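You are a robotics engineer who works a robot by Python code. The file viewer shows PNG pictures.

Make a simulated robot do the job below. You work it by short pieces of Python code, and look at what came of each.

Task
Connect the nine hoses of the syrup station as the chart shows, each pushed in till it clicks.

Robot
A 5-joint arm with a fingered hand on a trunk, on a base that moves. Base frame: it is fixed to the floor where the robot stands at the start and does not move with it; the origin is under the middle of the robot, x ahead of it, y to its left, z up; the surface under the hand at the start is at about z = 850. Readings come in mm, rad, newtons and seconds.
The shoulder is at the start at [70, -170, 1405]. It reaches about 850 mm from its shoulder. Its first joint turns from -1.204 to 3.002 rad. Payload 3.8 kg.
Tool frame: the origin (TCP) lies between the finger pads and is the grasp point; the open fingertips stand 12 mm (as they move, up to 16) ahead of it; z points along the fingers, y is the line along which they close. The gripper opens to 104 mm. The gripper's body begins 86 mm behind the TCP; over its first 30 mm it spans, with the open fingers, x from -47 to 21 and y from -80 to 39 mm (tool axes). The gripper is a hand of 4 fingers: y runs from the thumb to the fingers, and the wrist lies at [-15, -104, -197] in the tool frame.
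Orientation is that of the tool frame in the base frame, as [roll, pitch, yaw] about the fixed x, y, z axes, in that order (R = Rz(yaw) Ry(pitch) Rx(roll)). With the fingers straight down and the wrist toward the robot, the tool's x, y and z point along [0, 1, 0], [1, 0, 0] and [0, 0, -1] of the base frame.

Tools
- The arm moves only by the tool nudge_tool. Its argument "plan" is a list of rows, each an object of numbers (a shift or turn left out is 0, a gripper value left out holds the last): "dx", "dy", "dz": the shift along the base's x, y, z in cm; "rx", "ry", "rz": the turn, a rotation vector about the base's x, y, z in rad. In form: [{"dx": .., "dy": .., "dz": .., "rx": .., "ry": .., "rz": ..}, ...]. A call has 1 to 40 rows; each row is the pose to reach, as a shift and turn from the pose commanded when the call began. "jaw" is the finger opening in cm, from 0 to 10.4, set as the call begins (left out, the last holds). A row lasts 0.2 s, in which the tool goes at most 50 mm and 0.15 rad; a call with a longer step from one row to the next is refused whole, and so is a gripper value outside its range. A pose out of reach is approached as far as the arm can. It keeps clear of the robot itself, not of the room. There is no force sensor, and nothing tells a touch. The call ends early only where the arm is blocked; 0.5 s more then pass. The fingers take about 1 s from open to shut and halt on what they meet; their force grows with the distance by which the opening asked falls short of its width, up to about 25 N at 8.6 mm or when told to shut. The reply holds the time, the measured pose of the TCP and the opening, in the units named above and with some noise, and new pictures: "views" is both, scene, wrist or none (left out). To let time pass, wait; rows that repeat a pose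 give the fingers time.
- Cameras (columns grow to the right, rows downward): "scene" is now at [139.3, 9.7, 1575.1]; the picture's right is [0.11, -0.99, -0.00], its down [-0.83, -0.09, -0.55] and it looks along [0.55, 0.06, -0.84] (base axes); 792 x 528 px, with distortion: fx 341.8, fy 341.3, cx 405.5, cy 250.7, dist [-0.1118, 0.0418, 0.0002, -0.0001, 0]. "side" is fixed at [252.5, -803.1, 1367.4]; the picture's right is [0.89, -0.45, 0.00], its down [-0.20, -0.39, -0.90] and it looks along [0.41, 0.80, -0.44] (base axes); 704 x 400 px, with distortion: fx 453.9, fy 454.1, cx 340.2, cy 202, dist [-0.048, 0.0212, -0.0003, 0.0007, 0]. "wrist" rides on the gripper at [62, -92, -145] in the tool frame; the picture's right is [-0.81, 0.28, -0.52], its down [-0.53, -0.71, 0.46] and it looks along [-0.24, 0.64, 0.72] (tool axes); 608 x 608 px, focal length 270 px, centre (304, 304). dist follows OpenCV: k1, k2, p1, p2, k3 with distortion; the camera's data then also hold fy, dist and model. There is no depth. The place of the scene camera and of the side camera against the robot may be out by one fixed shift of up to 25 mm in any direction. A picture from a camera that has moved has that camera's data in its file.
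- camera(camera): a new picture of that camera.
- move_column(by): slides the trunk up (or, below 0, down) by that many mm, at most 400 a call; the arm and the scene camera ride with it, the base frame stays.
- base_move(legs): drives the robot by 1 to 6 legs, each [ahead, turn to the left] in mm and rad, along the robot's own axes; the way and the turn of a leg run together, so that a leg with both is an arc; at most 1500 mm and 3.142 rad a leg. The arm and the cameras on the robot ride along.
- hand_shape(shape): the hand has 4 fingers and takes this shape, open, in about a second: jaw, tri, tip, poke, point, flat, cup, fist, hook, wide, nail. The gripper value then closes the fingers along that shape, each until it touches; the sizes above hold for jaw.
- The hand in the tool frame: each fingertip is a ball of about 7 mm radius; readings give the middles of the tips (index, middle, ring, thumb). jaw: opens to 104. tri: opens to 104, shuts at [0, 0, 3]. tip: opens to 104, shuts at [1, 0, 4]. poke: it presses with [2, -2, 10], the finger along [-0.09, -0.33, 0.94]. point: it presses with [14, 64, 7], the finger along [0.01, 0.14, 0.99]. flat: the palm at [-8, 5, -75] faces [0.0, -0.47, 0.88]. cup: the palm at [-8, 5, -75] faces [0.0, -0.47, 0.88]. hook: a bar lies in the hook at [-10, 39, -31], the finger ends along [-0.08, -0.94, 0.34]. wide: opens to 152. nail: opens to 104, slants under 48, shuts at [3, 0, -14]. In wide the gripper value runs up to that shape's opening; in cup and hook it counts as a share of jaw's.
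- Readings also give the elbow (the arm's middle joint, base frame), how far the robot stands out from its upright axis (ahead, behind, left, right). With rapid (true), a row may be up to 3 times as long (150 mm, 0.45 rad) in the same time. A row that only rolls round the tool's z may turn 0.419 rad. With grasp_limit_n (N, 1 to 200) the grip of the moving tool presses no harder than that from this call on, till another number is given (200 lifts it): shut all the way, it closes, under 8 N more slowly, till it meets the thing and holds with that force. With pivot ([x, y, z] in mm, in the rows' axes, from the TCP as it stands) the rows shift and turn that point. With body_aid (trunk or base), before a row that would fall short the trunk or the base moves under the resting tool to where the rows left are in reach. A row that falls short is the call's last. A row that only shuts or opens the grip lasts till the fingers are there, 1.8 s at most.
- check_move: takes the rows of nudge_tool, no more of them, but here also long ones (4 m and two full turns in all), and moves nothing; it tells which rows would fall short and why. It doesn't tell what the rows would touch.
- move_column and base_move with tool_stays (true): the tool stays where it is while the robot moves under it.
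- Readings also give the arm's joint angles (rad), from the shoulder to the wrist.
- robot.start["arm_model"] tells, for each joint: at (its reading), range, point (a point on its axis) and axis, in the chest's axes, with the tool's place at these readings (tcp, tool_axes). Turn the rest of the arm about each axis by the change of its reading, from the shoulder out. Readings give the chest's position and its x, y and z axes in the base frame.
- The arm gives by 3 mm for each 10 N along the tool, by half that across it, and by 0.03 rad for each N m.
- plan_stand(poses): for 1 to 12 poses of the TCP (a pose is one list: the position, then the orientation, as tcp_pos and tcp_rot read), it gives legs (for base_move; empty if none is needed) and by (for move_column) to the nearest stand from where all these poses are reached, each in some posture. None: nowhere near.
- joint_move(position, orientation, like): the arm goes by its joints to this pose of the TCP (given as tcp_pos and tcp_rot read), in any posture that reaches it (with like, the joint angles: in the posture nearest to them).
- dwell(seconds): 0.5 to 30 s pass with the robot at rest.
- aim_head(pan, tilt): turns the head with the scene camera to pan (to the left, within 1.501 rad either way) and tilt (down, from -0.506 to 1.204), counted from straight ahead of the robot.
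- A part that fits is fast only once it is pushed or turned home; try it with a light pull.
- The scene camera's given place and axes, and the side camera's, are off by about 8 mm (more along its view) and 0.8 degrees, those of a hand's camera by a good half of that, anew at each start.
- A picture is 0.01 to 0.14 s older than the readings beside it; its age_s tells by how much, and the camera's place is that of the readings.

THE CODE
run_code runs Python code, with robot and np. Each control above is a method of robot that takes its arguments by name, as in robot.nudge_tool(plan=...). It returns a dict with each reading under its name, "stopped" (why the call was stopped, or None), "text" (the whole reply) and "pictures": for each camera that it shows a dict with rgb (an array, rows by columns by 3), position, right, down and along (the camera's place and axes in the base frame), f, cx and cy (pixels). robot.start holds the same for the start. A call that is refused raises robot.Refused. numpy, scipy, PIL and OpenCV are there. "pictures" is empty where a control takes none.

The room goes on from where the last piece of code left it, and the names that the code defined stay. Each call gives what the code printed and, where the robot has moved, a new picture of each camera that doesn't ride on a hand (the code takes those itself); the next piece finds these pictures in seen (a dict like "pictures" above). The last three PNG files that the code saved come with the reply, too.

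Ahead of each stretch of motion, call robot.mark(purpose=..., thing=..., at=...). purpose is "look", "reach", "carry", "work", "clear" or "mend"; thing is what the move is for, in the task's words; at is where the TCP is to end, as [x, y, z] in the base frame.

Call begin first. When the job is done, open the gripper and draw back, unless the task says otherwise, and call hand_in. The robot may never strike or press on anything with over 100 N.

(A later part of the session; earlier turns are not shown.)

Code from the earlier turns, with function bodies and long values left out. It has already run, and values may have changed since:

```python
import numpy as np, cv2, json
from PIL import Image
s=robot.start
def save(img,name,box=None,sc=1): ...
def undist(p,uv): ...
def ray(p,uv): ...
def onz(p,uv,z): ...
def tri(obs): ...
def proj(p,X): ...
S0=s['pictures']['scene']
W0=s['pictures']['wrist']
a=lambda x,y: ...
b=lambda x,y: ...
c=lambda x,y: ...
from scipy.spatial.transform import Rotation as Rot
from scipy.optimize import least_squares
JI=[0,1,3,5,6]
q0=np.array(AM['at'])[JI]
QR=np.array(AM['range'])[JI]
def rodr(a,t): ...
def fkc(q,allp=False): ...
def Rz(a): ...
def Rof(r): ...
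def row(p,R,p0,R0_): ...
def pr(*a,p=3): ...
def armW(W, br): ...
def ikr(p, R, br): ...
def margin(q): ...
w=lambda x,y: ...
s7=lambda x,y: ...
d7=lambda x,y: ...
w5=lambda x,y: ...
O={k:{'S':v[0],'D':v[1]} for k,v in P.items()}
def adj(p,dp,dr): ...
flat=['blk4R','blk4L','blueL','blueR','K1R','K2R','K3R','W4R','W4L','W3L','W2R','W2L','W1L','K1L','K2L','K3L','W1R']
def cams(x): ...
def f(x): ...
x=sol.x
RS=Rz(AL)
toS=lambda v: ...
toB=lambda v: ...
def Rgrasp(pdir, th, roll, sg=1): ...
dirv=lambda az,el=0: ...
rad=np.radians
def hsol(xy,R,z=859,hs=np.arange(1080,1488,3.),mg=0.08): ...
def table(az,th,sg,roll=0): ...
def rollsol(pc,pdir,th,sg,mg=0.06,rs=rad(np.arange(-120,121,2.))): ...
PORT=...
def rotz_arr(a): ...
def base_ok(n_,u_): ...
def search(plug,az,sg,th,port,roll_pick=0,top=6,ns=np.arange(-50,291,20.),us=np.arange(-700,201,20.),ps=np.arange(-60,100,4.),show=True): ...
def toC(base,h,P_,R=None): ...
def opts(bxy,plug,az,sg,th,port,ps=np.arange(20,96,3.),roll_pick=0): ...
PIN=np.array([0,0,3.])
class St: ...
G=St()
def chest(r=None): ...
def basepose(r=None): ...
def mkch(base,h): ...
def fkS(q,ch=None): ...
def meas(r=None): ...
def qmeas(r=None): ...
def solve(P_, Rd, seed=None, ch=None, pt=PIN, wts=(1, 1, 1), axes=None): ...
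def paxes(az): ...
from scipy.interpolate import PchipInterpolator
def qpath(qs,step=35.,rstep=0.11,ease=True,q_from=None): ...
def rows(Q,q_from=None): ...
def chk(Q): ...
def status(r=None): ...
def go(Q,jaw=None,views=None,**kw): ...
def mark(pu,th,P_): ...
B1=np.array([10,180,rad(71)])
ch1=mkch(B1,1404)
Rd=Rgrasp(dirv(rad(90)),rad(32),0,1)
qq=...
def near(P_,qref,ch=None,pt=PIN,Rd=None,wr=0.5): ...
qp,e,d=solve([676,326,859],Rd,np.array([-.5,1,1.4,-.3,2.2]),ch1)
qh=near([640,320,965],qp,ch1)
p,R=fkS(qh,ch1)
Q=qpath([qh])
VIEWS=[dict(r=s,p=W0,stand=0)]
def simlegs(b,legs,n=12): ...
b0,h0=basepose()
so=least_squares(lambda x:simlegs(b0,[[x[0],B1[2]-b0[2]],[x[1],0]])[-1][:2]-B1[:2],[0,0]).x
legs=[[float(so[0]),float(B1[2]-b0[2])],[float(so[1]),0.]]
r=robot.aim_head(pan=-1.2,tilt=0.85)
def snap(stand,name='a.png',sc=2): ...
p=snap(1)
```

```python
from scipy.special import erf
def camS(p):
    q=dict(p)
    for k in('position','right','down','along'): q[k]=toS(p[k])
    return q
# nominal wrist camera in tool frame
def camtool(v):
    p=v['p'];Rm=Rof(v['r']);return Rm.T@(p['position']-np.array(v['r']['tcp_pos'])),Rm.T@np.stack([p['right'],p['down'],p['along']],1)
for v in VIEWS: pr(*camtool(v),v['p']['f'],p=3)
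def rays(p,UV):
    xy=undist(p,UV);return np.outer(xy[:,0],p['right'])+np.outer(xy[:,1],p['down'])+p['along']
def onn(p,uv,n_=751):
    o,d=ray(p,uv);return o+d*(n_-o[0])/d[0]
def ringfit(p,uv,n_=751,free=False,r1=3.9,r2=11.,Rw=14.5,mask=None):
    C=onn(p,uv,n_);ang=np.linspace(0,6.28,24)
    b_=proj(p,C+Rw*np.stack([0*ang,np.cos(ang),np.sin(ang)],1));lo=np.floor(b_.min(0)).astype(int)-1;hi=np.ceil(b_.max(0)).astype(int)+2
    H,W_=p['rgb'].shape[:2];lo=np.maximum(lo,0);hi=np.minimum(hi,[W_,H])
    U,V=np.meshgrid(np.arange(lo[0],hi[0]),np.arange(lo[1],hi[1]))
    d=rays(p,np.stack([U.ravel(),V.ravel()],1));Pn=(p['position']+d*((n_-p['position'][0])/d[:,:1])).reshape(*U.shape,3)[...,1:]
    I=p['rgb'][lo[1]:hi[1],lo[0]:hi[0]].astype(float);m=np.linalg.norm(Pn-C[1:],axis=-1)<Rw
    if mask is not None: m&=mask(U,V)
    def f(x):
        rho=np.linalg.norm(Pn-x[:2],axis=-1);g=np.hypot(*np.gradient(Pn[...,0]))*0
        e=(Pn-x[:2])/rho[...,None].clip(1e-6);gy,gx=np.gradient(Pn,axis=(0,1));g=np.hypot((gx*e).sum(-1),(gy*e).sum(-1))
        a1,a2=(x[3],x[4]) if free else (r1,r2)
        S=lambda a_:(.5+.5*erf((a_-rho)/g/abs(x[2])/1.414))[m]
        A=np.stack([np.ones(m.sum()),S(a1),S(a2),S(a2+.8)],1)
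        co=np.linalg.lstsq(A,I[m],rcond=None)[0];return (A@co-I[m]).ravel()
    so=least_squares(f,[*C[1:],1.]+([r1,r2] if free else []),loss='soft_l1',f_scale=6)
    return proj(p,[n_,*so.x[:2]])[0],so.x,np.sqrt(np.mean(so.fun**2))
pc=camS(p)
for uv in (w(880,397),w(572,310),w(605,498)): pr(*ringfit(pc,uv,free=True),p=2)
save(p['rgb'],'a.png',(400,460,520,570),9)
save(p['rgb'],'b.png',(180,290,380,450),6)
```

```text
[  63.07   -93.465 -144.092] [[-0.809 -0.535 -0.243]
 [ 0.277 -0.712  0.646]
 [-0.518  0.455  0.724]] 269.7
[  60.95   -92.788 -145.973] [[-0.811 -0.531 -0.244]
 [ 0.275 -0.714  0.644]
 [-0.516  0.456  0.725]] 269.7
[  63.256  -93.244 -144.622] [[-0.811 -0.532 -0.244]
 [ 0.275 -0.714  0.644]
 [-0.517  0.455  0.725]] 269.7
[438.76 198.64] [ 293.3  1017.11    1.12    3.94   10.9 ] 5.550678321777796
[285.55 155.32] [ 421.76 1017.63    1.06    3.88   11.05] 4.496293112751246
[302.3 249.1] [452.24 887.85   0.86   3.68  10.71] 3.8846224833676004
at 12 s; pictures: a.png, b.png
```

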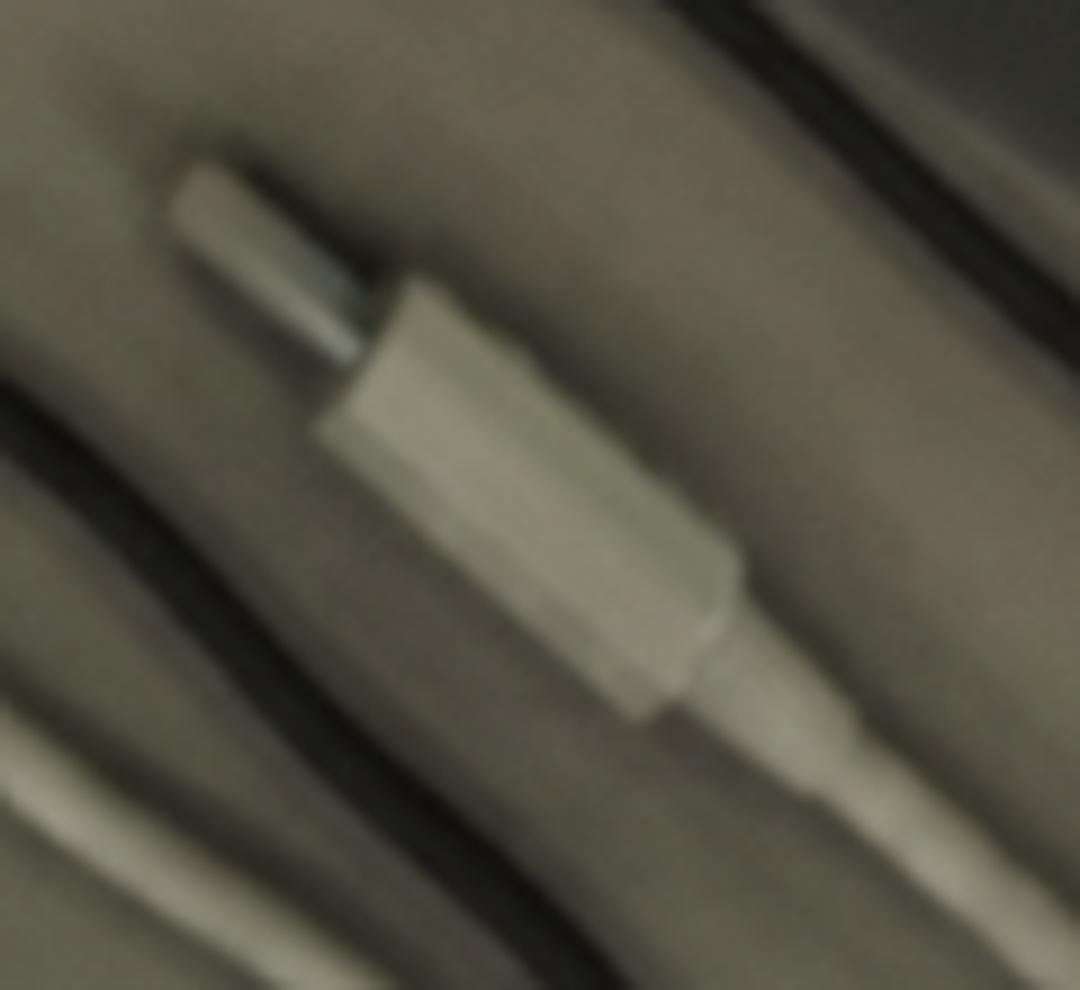

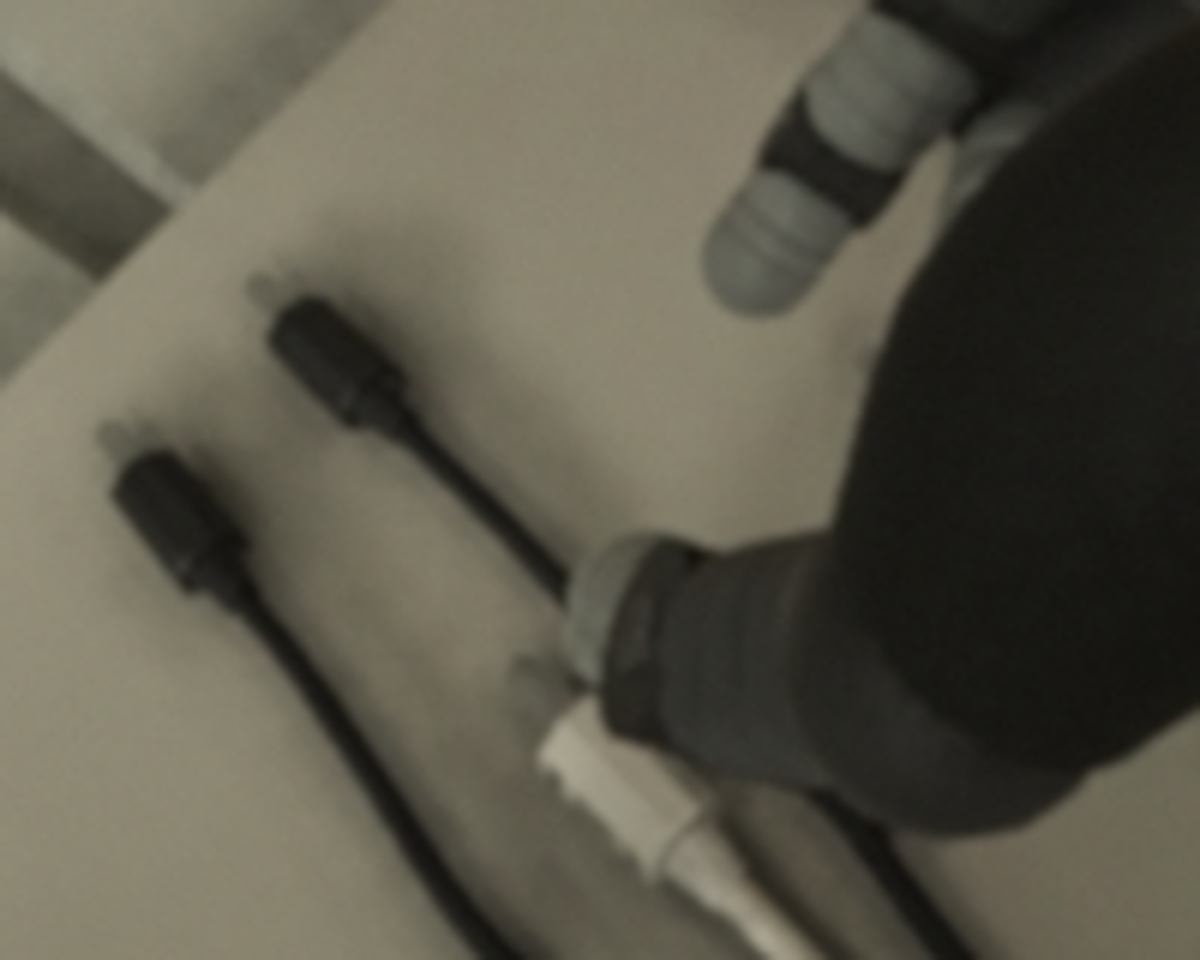

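```python
qa,e,d=solve([672,326,905],Rd,qp,axes=paxes(rad(90)));pr(qa,e,d)
Q=qpath([qa]);print(chk(Q),[fkS(q)[0] for q in Q])
mark('reach','black hose, left plug',fkS(qa)[0])
r=go(Q);p=snap(1)
for v in VIEWS:
    pf,Rf=fkS(qmeas(v['r']),chest(v['r']));pc=camS(v['p']);pr(Rf.T@(pc['position']-pf),Rot.from_matrix(Rf.T@np.stack([pc['right'],pc['down'],pc['along']],1)).as_rotvec(),p=3)
```

```text
[-0.609  1.066  1.466 -0.398  2.274] [ 0.976 -0.698  0.068] 0.043459658689081596
every row is in reach [array([645.6, 316.6, 963.6]), array([650.9, 319.2, 955.9]), array([657.7, 322.2, 945.7]), array([663.4, 324.2, 936.5]), array([667.8, 325.5, 928.1]), array([670.9, 325.9, 920.6]), array([672.3, 325.5, 913.8]), array([672.4, 324.9, 909.5]), array([672.1, 324.5, 907.5])]
t 14.0 stop None pinch [672.7 327.2 904.6] err [0.8 0.3 0.7] [-0.13  0.08  0.37] gap 31.4 dq [-0.005  0.006  0.004 -0.     0.004] base [ 11.2 178.4] 70.92 1403.7
[  61.228  -93.285 -145.278] [-0.582  0.844  2.485]
[  61.548  -90.528 -146.793] [-0.581  0.841  2.488]
[  64.276  -92.085 -143.861] [-0.582  0.842  2.489]
[  61.333  -93.099 -142.534] [-0.58   0.842  2.487]
at 14 s; pictures: scene, side, a.png
```

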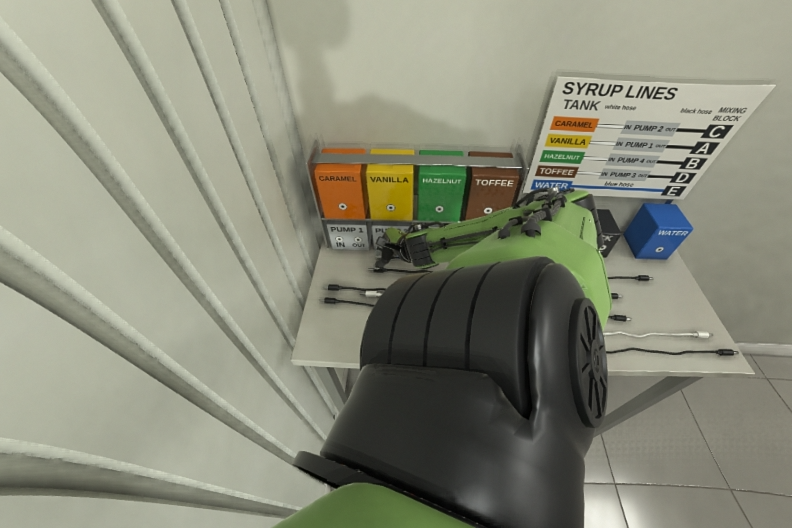

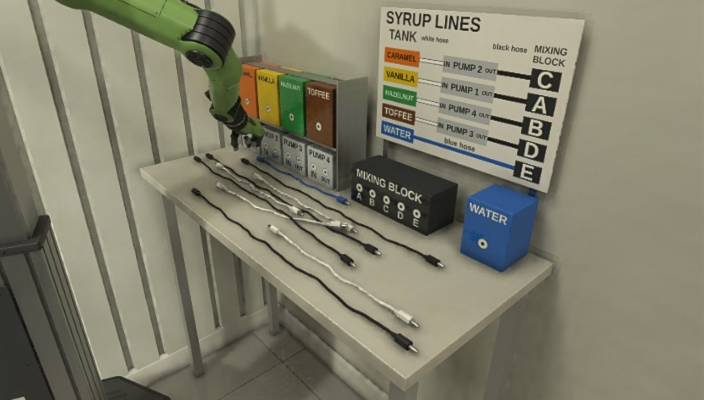

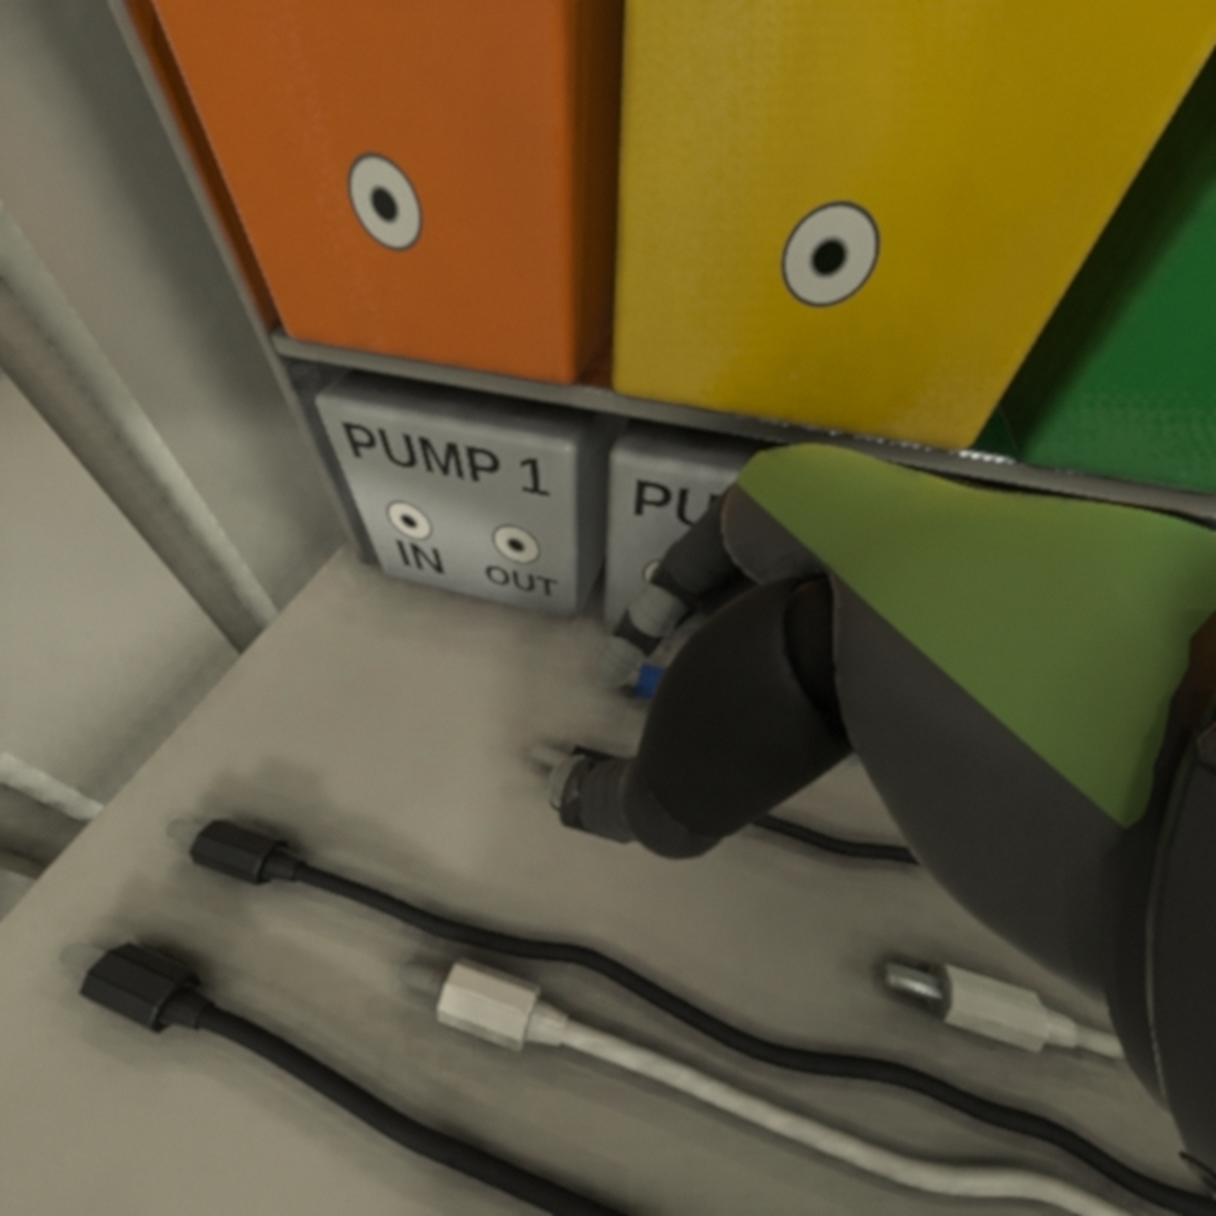

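```python
for v,q in zip(VIEWS,(q0,qh,qh,qa)):
    v['q']=q.copy()
    pf,Rf=fkS(q,chest(v['r']));pc=camS(v['p']);pr(Rf.T@(pc['position']-pf),*camtool(v)[:1],p=2)
for i in range(3):
    pw=robot.camera(camera='wrist')['pictures']['wrist'];pr(pw['position'],pw['along'],pw['right'],p=4)
pr(p['position'],p['along'],p['right'],p=4)
save(VIEWS[3]['p']['rgb'],'a.png',(20,380,320,540),5)
save(VIEWS[3]['p']['rgb'],'b.png',(420,450,580,560),8)
save(VIEWS[1]['p']['rgb'],'c.png',(0,200,220,420),5)
```

```text
[  61.05  -93.34 -145.13] [  63.07  -93.46 -144.09]
[  60.67  -91.16 -146.64] [  60.95  -92.79 -145.97]
[  63.78  -92.8  -143.41] [  63.26  -93.24 -144.62]
[  62.05  -93.22 -143.54] [  61.54  -94.35 -142.86]
[ 488.7  437.6 1063. ] [ 0.5693  0.3219 -0.7565] [ 0.5091 -0.8606  0.0169]
[ 488.7  437.6 1063. ] [ 0.5693  0.3219 -0.7565] [ 0.5091 -0.8606  0.0169]
[ 488.7  437.6 1063. ] [ 0.5693  0.3219 -0.7565] [ 0.5091 -0.8606  0.0169]
[ 488.7  437.6 1063. ] [ 0.5693  0.3219 -0.7565] [ 0.5091 -0.8606  0.0169]
at 14 s; pictures: a.png, b.png, c.png
```

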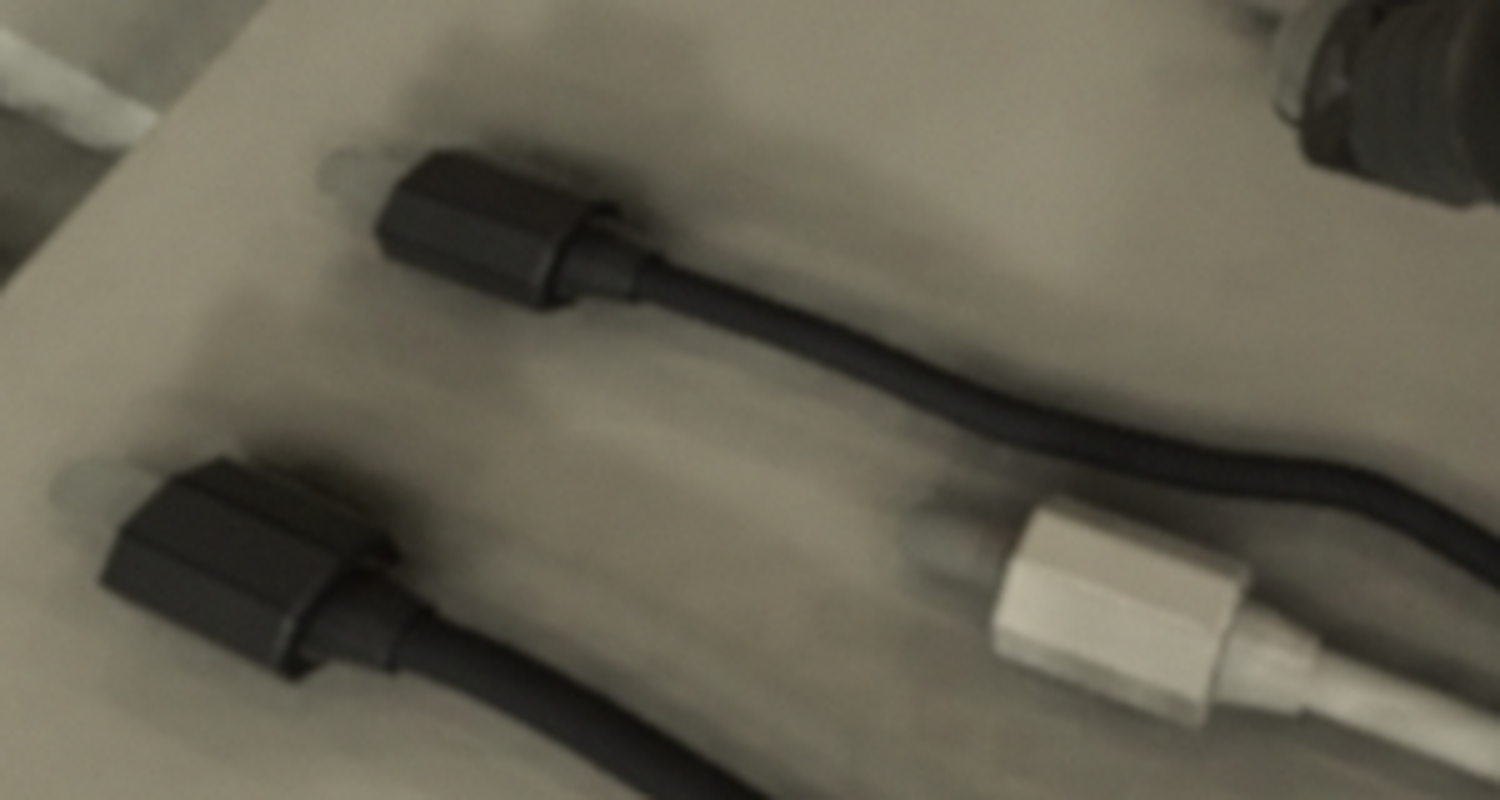

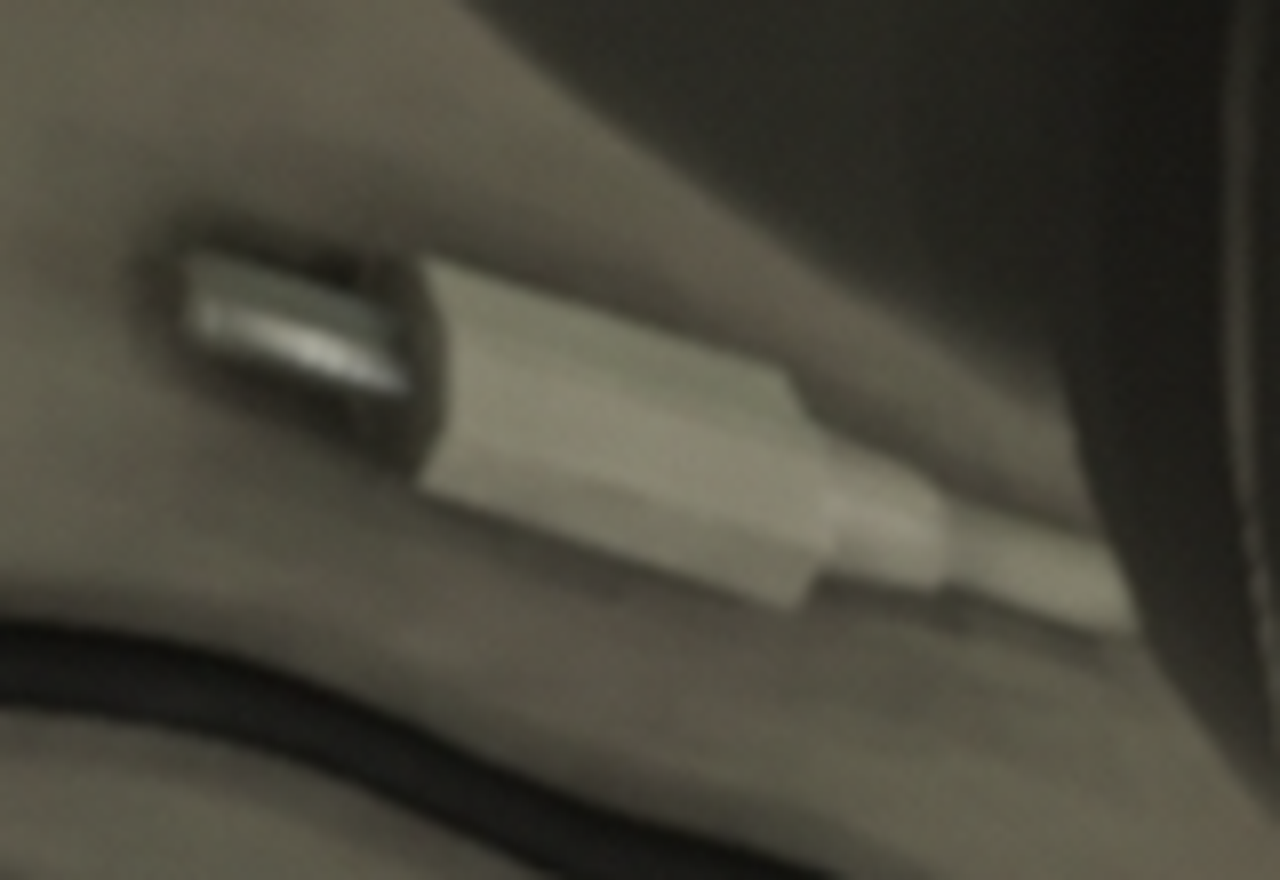

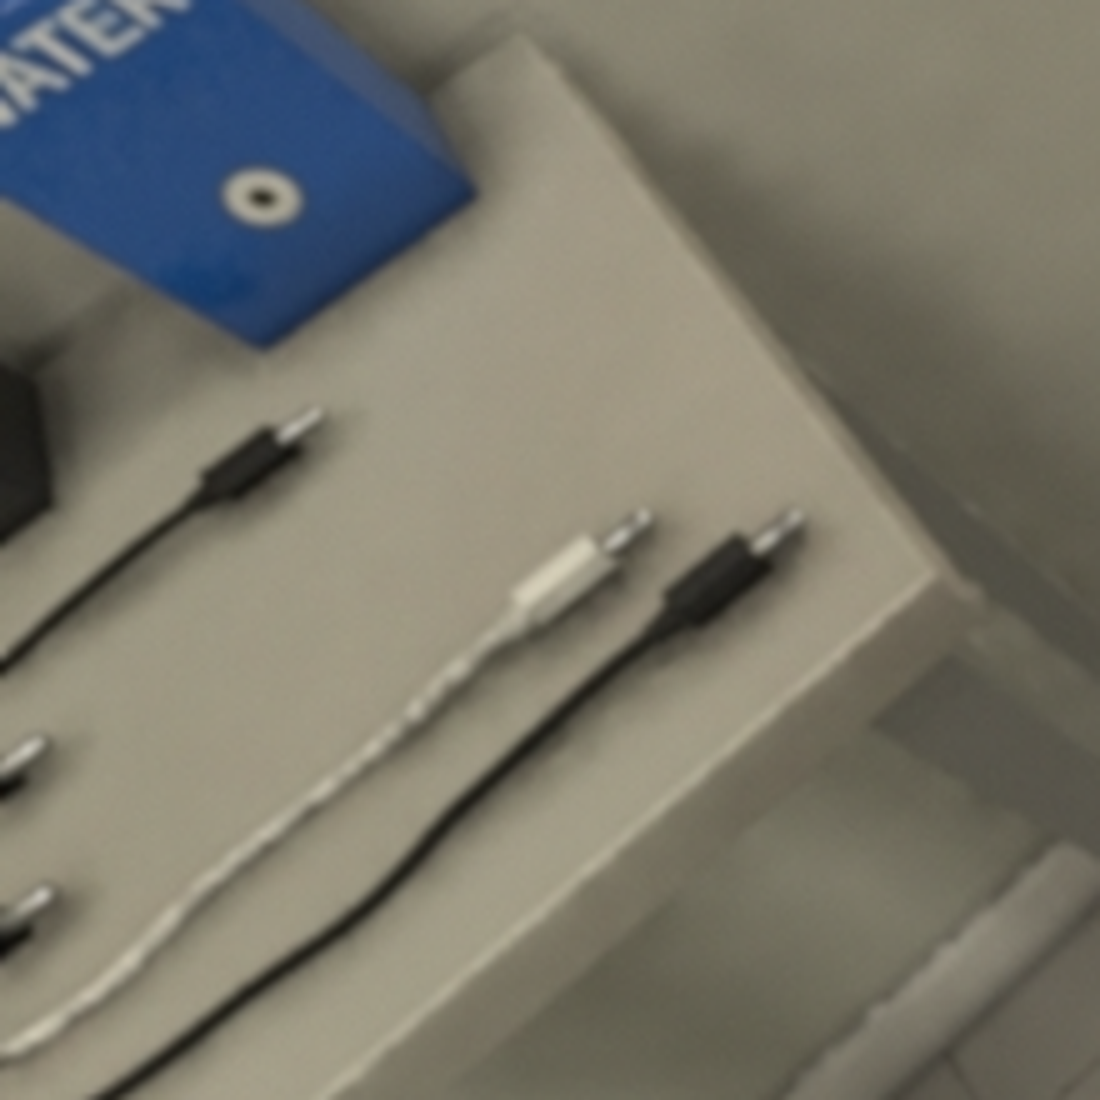

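```python
CT0=np.array([62.2,-93.3,-144.4]);CR0=Rot.from_rotvec([-0.5813,0.8423,2.487]).as_matrix()
def toolpose(v):
    # fuse commanded FK, TCP reading and camera data
    pf,Rf=fkS(v['q'],chest(v['r']));pm,Rm=meas(v['r']);pc=camS(v['p']);Rc=np.stack([pc['right'],pc['down'],pc['along']],1)@CR0.T;pk=pc['position']-Rc@CT0
    if v.get('contact'): return (pm+pk)/2,Rot.from_matrix([Rm,Rc]).mean().as_matrix()
    return (pf+pm+pk)/3,Rot.from_matrix([Rf,Rm,Rc]).mean().as_matrix()
def wcam(p_,R,cal,pic):
    Rc=R@Rot.from_rotvec(cal[3:6]/1000).as_matrix()@CR0
    return dict(pic,position=p_+R@(CT0+cal[:3]),right=Rc[:,0],down=Rc[:,1],along=Rc[:,2],f=269.7*(1+cal[6]/1000),cx=303.5+cal[7],cy=303.5+cal[8])
def locadj(p,x):
    R=np.stack([p['right'],p['down'],p['along']],1);R2=R@Rot.from_rotvec(x[3:6]/1000).as_matrix()
    return dict(p,position=p['position']+R@x[:3],right=R2[:,0],down=R2[:,1],along=R2[:,2])
PN=list(PORT)
def layout(x):
    # x: n0,yaw, u1,pitch,half,zp,zt,dut, uA,pA,zA,dnA, uW,zW,dnW, dnT
    n0,yw,u1,pt,hf,zp,zt,dut,uA,pA,zA,dA,uW,zW,dW,dT=x;L={}
    for i,t in enumerate(('car','van','haz','tof')):
        c_=u1-i*pt;L['%din'%(i+1)]=(0,c_+hf,zp);L['%dout'%(i+1)]=(0,c_-hf,zp);L[t]=(dT,c_+dut,zt)
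    for i,t in enumerate('ABCDE'): L[t]=(dA,uA-i*pA,zA)
    L['W']=(dW,uW,zW)
    return {k:np.array([n0+a_-yw/1000*b_,b_,c_]) for k,(a_,b_,c_) in L.items()}
lay0=np.array([751,0,414,120,26.5,895,1017,0,-104,46.4,895,0,-457,895,0,0.])
L=layout(lay0)
FIX=[dict(p=camS(S0),kind='S',stand=0,obs={}),dict(p=camS(seen['side']),kind='D',stand=0,obs={}),dict(p=camS(seen['scene']),kind='S',stand=1,obs={})]
def guess(fx):
    p_=fx['p'];return adj(p_,toS(x[18:21]+(x[0:3] if fx['kind']=='S' else x[6:9])),toS(x[3:6] if fx['kind']=='S' else x[9:12])/1000)
for k in PN:
    if 'S' in O.get(k,{}):
        uv,xx,e=ringfit(guess(FIX[0]),O[k]['S'],r1=3.7,r2=10.4);FIX[0]['obs'][k]=uv
for k in ['3in','3out','4in','4out','tof','A','B','C','D','E','W']:
    g=guess(FIX[1]);uv,xx,e=ringfit(g,proj(g,L[k])[0],r1=3.7,r2=10.4);FIX[1]['obs'][k]=uv
for k,uv in dict(car=(342.5,206.5),van=(391,208),haz=(440,209),tof=(488,210),W=(659,249)).items():
    FIX[2]['obs'][k]=ringfit(FIX[2]['p'],uv,r1=3.7,r2=10.4)[0]
init=[{k:O[k]['W'] for k in 'ABCDEW'},{'W':w(105,479)},{'van':w(880,397),'car':w(572,310),'1in':w(605,498)},{'van':w(829,256),'car':w(385,203),'1in':w(409,521),'1out':w(516,544)}]
for v,ob in zip(VIEWS,init):
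    v['obs']={k:ringfit(camS(v['p']),uv,free=True)[0] for k,uv in ob.items()}
# plug body centres
for k in flat:
    kk={'blk4R':'K4R','blk4L':'K4L'}.get(k,k)
    if 'S' in O[k]: FIX[0]['obs'][kk]=np.array(O[k]['S'])
    if 'D' in O[k]: FIX[1]['obs'][kk]=np.array(O[k]['D'])
    if 'W' in O[k]: VIEWS[0]['obs'][kk]=np.array(O[k]['W'])
cr=lambda x0,y0,sc:(lambda x_,y_:np.array([x0+x_/sc-.5,y0+y_/sc-.5]))
t=cr(0,200,5);VIEWS[1]['obs'].update(K1R=t(250,464),W4R=t(564,580),K4R=t(718,583))
t=cr(180,290,6);VIEWS[2]['obs'].update(K2L=t(335,360),K3L=t(178,520),W1L=cr(400,460,9)(525,495))
t=cr(20,380,5);VIEWS[3]['obs'].update(K2L=t(490,228),K3L=t(238,565),W2L=t(1115,608),W1L=cr(420,450,8)(598,430))
FP=sorted({k for v in VIEWS+FIX for k in v['obs'] if k not in PN})
def odo(p_,R,d,c_): 
    Rd_=Rz(d[2]/1000);return Rd_@(p_-c_)+c_+[d[0],d[1],0],Rd_@R
def BA(VS,FX,tips=[],verbose=True):
    stands=sorted({v['stand'] for v in VS+FX}-{0});FP=sorted({k for v in VS+FX for k in v['obs'] if k not in PN})
    TP=[toolpose(v) for v in VS];SC={v['stand']:chest(v['r'])[0]*[1,1,0] for v in VS}
    XY0=[]
    for k in FP:
        v=[v for v in VS if k in v['obs']]
        XY0+=list(onz(camS(v[0]['p']),v[0]['obs'][k],859)[:2] if v else onz(FX[0]['p'],FX[0]['obs'][k],879)[:2])
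    sz=[9,16,15,1,3*len(stands),6*len(VS),2*len(FP)];ix=np.cumsum([0]+sz)
    def un(x): return [x[ix[i]:ix[i+1]] for i in range(len(sz))]
    def f(x,rep=False):
        cal,lay,fc,zt,od,vw,xy=un(x);L=layout(lay);L.update({k:np.r_[xy[2*i:2*i+2],zt] for i,k in enumerate(FP)});od=dict(zip(stands,od.reshape(-1,3)));od[0]=np.zeros(3);r=[];CS=[]
        for v,(p_,R),d in zip(VS,TP,vw.reshape(-1,6)):
            p_,R=odo(p_+d[:3],Rot.from_rotvec(d[3:]/1000).as_matrix()@R,od[v['stand']],SC[v['stand']]);C=wcam(p_,R,cal,v['p']);CS.append(C)
            ks=list(v['obs']);e=proj(C,[L[k] for k in ks])-np.array([v['obs'][k] for k in ks]);r+=list((e/np.array([.15 if k in PN else .8 for k in ks])[:,None]).ravel())
            if rep: print('W',{k:tuple(a_.round(1).tolist()) for k,a_ in zip(ks,e)},d)
        for v in FX:
            C=locadj(v['p'],fc[0:6] if v['kind']=='S' else fc[6:12]);C['position']=C['position']+fc[12:15]
            p_,R=odo(C['position'],np.stack([C['right'],C['down'],C['along']],1),od[v['stand']],SC[v['stand']]);C.update(position=p_,right=R[:,0],down=R[:,1],along=R[:,2]);CS.append(C)
            ks=list(v['obs']);e=proj(C,[L[k] for k in ks])-np.array([v['obs'][k] for k in ks]);r+=list((e/np.array([.2 if k in PN else .5 for k in ks])[:,None]).ravel())
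            if rep: print(v['kind'],'rms',np.sqrt((e**2).mean()).round(2),'max',ks[np.abs(e).max(1).argmax()],np.abs(e).max().round(2))
        C=wcam(np.zeros(3),np.eye(3),cal,{})
        for X_,uv,sg in tips: r+=list((proj(C,X_)[0]-uv)/sg)
        if rep and tips: print('tips',[proj(C,X_)[0]-uv for X_,uv,sg in tips])
        r+=list(cal/[3.5,3.5,3.5,6,6,6,2,.5,.5])+list(fc/([6]*3+[10]*3+[6]*3+[10]*3+[14]*3))+list(vw/np.tile([.6]*3+[1.5]*3,len(VS)))+[lay[7]/1,lay[11]/1,lay[14]/1,lay[15]/1,(lay[5]-lay[10])/1,(lay[5]-lay[13])/1]
        for k in stands: r+=list(od[k]/[4,4,8])
        return (L,od,CS) if rep else np.array(r)
    so=least_squares(f,np.r_[np.zeros(9),lay0,np.zeros(15),859,np.zeros(sz[4]+sz[5]),XY0],loss='soft_l1',f_scale=2)
    cov=np.sqrt(np.diag(np.linalg.inv(so.jac.T@so.jac)));U=un(so.x);E=un(cov)
    L,od,CS=f(so.x,True)
    for nm,a_,b_ in list(zip(('cal','lay','fix','zplug','odo'),U,E)): print(nm,a_,'+-',b_)
    return U,L,od,CS
TIPS=[([1.5,20.6,4.3],cr(180,290,6)(758,260),1.2),([-0.6,57.3,2.7],cr(200,180,3)(357,350),1.2)]
U,L,od,CS=BA(VIEWS,FIX,TIPS)
```

```text
code18:27: RuntimeWarning: divide by zero encountered in divide
  S=lambda a_:(.5+.5*erf((a_-rho)/g/abs(x[2])/1.414))[m]
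W {'A': (-0.0, 0.0), 'B': (-0.0, -0.0), 'C': (0.0, -0.0), 'D': (0.0, -0.0), 'E': (0.0, -0.0), 'W': (0.0, 0.0), 'K4R': (0.5, 0.3), 'K1R': (-0.3, 0.3), 'K2R': (0.3, 0.3), 'K3R': (0.4, -0.2), 'W4R': (-1.2, -0.1), 'W1R': (0.3, 0.3)} [ 0.  -0.3  0.  -0.3 -0.2 -0.6]
W {'W': (0.0, -0.0), 'K1R': (-1.2, 0.5), 'W4R': (0.5, 0.2), 'K4R': (-0.4, -0.5)} [ 0.   0.1  0.2  0.4 -0.5  0.4]
W {'van': (0.0, -0.0), 'car': (-0.0, 0.1), '1in': (0.0, -0.0), 'K2L': (-0.8, -0.0), 'K3L': (-0.8, -0.4), 'W1L': (-0.2, -0.4)} [-0.1  0.3 -0.4  0.6  0.4 -0.2]
W {'van': (-0.0, -0.0), 'car': (0.0, 0.0), '1in': (-0.0, 0.0), '1out': (0.0, -0.0), 'K2L': (0.5, 0.0), 'K3L': (0.4, 0.2), 'W2L': (-0.3, 0.1), 'W1L': (-0.1, 0.5)} [ 0.  -0.1  0.2 -1.7 -0.3  0.1]
S rms 0.19 max W2R 0.6
D rms 0.29 max K1R 0.73
S rms 0.27 max van 0.57
tips [array([-1.6, -0.1]), array([ 1.8, -0. ])]
cal [-3.3  8.3  6.6 -4.3 -8.5  1.9  0.2  0.   0. ] +- [0.9 1.  1.1 2.4 1.3 2.2 1.8 0.4 0.4]
lay [ 748.8    0.2  413.   120.    26.   894.7 1014.7   -0.1 -105.    46.   894.6    0.3 -457.2  894.7    0.2    0.1] +- [1.6 2.1 1.6 0.3 0.1 1.3 1.2 0.3 1.  0.1 1.3 0.5 1.1 1.4 0.7 0.4]
fix [  0.3   3.3  -3.8   2.2  -7.2  -4.1   0.9   4.3   0.5  -2.1   4.1  -6.4 -10.1  -2.2 -10.5] +- [4.2 4.2 4.  3.  1.7 1.6 3.8 4.4 4.4 2.4 2.1 2.3 3.7 3.9 4.6]
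zplug [859.1] +- [1.4]
odo [ 0.3 -0.2 -0. ] +- [1.4 1.4 1.3]
at 14 s; pictures: none, as the robot has not moved
```

```python
CAL=U[0].copy();LAY=U[1].copy();PP=layout(LAY)
DIM=dict(R=9.2,Lb=30.,rn=3.3,Ln=18.,r0=5.5,r1=4.,Lr=12.)
def plugR(az,el,ro):
    p=dirv(az,el);l=np.array([-np.sin(az),np.cos(az),0]);u=np.cross(p,l)
    return np.stack([p,l,u],1)@rodr(np.array([1.,0,0]),ro)
def plugfaces(c_,R,D):
    # origin: body centre, x toward nipple
    F=[]
    def prism(x0,x1,r0,r1,n_,tag,grp):
        an=np.arange(n_+1)*2*np.pi/n_
        A=np.stack([x0+0*an,r0*np.cos(an),r0*np.sin(an)],1)@R.T+c_;B=np.stack([x1+0*an,r1*np.cos(an),r1*np.sin(an)],1)@R.T+c_
        out=[((tag,i//grp),np.array([A[i],A[i+1],B[i+1],B[i]])) for i in range(n_)]
        out+=[((tag,'r'),A[:-1][::-1]),((tag,'f'),B[:-1])];return out
    h=D['Lb']/2
    return [prism(-h-D['Lr'],-h,D['r1'],D['r0'],12,'rel',2),prism(-h,h,D['R'],D['R'],6,'b',1),prism(h,h+D['Ln'],D['rn'],D['rn'],16,'n',2)]
def visfaces(C,c_,R,D):
    parts=plugfaces(c_,R,D);xc=(C['position']-c_)@R[:,0];h=D['Lb']/2
    order=[2,1,0] if xc<-h else ([0,1,2] if xc>h else [0,2,1]);out=[]
    for i in order:
        for tag,V in parts[i]:
            if np.cross(V[1]-V[0],V[2]-V[1])@(C['position']-V[0])>0: out.append((tag,proj(C,V)))
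    return out
TAGS=[('rel',i) for i in list(range(6))+['r','f']]+[('b',i) for i in list(range(6))+['r','f']]+[('n',i) for i in list(range(8))+['r','f']]
def render(C,c_,R,D,lo,hi,SS=6):
    w_,h_=hi-lo;lab=np.zeros((h_*SS,w_*SS),np.uint8)
    for tag,uv in visfaces(C,c_,R,D):
        cv2.fillConvexPoly(lab,np.round(((uv-lo+.5)*SS-.5)*16).astype(np.int32),TAGS.index(tag)+1,8,4)
    idx=(np.arange(h_*SS)[:,None]//SS*w_+np.arange(w_*SS)[None]//SS)*(len(TAGS)+1)+lab
    return (np.bincount(idx.ravel(),minlength=w_*h_*(len(TAGS)+1)).reshape(h_,w_,-1)/SS**2).astype(np.float32)
def plugres(C,c_,R,D,win,sig=1.0):
    lo,hi,m,Bg,I=win;A=cv2.GaussianBlur(render(C,c_,R,D,lo,hi),(0,0),sig)[m]
    A=np.c_[A[:,1:],A[:,:1]*Bg].astype(float);co=np.linalg.solve(A.T@A+.02*np.eye(A.shape[1]),A.T@(I-I.mean(0)))
    return (A@co-(I-I.mean(0))).ravel()
def mkwin(C,c_,R,D,occ=None,band=3):
    uv=np.vstack([u_ for t_,u_ in visfaces(C,c_,R,D)]);H,W_=C['rgb'].shape[:2]
    lo=np.maximum(np.floor(uv.min(0)).astype(int)-7,0);hi=np.minimum(np.ceil(uv.max(0)).astype(int)+8,[W_,H])
    fg=(render(C,c_,R,D,lo,hi)[...,0]<.5).astype(np.uint8);m=cv2.dilate(fg,cv2.getStructuringElement(2,(2*band+1,)*2))>0
    if occ is not None: m&=~occ[lo[1]:hi[1],lo[0]:hi[0]]
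    cs=max(cv2.findContours(fg,cv2.RETR_EXTERNAL,cv2.CHAIN_APPROX_NONE)[0],key=len)[:,0];cs=cs[::11]
    V,U_=np.nonzero(m);d=((np.stack([U_,V],1)[:,None]-cs[None])**2).sum(-1);Bg=np.exp(-(d-d.min(1,keepdims=True))/(2*5.**2));Bg/=Bg.sum(1,keepdims=True)
    return lo,hi,m,Bg,C['rgb'][lo[1]:hi[1],lo[0]:hi[0]][m].astype(float)
def lm(f,x0,steps,it=8):
    x=np.array(x0,float);steps=np.array(steps,float);r0=f(x);lam=1e-3
    for _ in range(it):
        J=np.stack([(f(x+steps*e)-f(x-steps*e))/2 for e in np.eye(len(x))],1);H=J.T@J;g=J.T@r0;ok=False
        for _ in range(5):
            d=-np.linalg.solve(H+lam*np.diag(np.diag(H))+1e-9*np.eye(len(x)),g)
            for sc in (2,1):
                r1=f(x+sc*d*steps)
                if r1@r1<r0@r0: x=x+sc*d*steps;r0=r1;ok=True;break
            if ok: lam/=3;break
            lam=lam*10+.01
        if not ok or np.abs(d).max()<.05: break
    return x,r0
def overlay(C,items,name,box=None,sc=8,pts=[],gain=1.):
    if box is None:
        uv=np.vstack([u_ for c_,R in items for t_,u_ in visfaces(C,c_,R,DIM)]);box=(*(uv.min(0)-18).astype(int),*(uv.max(0)+18).astype(int))
    rgb=C['rgb'] if gain==1 else (255*(C['rgb']/255.)**(1/gain)).astype(np.uint8)
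    im=np.array(Image.fromarray(rgb).crop(box).resize(((box[2]-box[0])*sc,(box[3]-box[1])*sc),Image.BICUBIC));raw=im.copy()
    T=lambda uv:np.round((uv-box[:2]+.5)*sc-.5).astype(np.int32)
    for c_,R in items:
        lab=np.zeros(im.shape[:2],np.uint8)
        for tag,uv in visfaces(C,c_,R,DIM): cv2.fillConvexPoly(lab,T(uv),TAGS.index(tag)+1 if tag[0]=='b' or tag[1] in('f','r') else (50 if tag[0]=='n' else 60))
        e=(lab!=np.roll(lab,1,0))|(lab!=np.roll(lab,1,1));im[e]=(255,0,0)
    for X_ in pts: cv2.drawMarker(im,tuple(T(proj(C,X_)[0]).tolist()),(0,255,0),0,9,1)
    out=np.hstack([raw,im]) if im.shape[1]<im.shape[0]*1.3 else np.vstack([raw,im])
    if name: Image.fromarray(out).save(name)
    return out
C3=CS[3];C2=CS[2];keys=list(DIM)
x=np.r_[L['W1L'][:2],rad(90),L['W2L'][:2],rad(90),L['K3L'][:2],rad(90),858.5,[DIM[k] for k in keys]]
its=[(C3,0),(C2,0),(C3,1),(C3,2)]
gp=lambda x,i:(np.r_[x[3*i:3*i+2],x[9]],plugR(x[3*i+2],0,0))
for rep in range(3):
    wins=[mkwin(C,*gp(x,i),dict(zip(keys,x[10:]))) for C,i in its]
    x,r0=lm(lambda x:np.concatenate([plugres(C,*gp(x,i),dict(zip(keys,x[10:])),wn,1.1) for (C,i),wn in zip(its,wins)]),x,[.3,.3,.015]*3+[.3]+[.2,.4,.2,.4,.2,.2,.4],5)
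    pr(x,np.sqrt((r0**2).mean()),p=2)
DIM=dict(zip(keys,x[10:]))
for nm,(C,i) in zip('abc',[(C3,0),(C2,0),(C3,1)]): overlay(C,[gp(x,i)],nm+'.png')
```

```text
[637.93 193.59   1.55 596.55 337.37   1.58 572.44 437.09   1.54 858.68   7.23  27.05   2.38  14.47   4.89   1.88  19.17] 7.80228550359173
[638.08 193.69   1.56 596.4  336.86   1.59 572.32 437.3    1.54 858.27   7.22  26.36   2.26  14.43   4.2    1.86  22.25] 7.195110713235565
[638.09 193.54   1.56 596.37 336.89   1.6  572.29 437.53   1.54 857.91   7.24  26.41   2.2   14.52   4.2    1.78  23.24] 7.463738867561111
at 14 s; pictures: a.png, c.png
```

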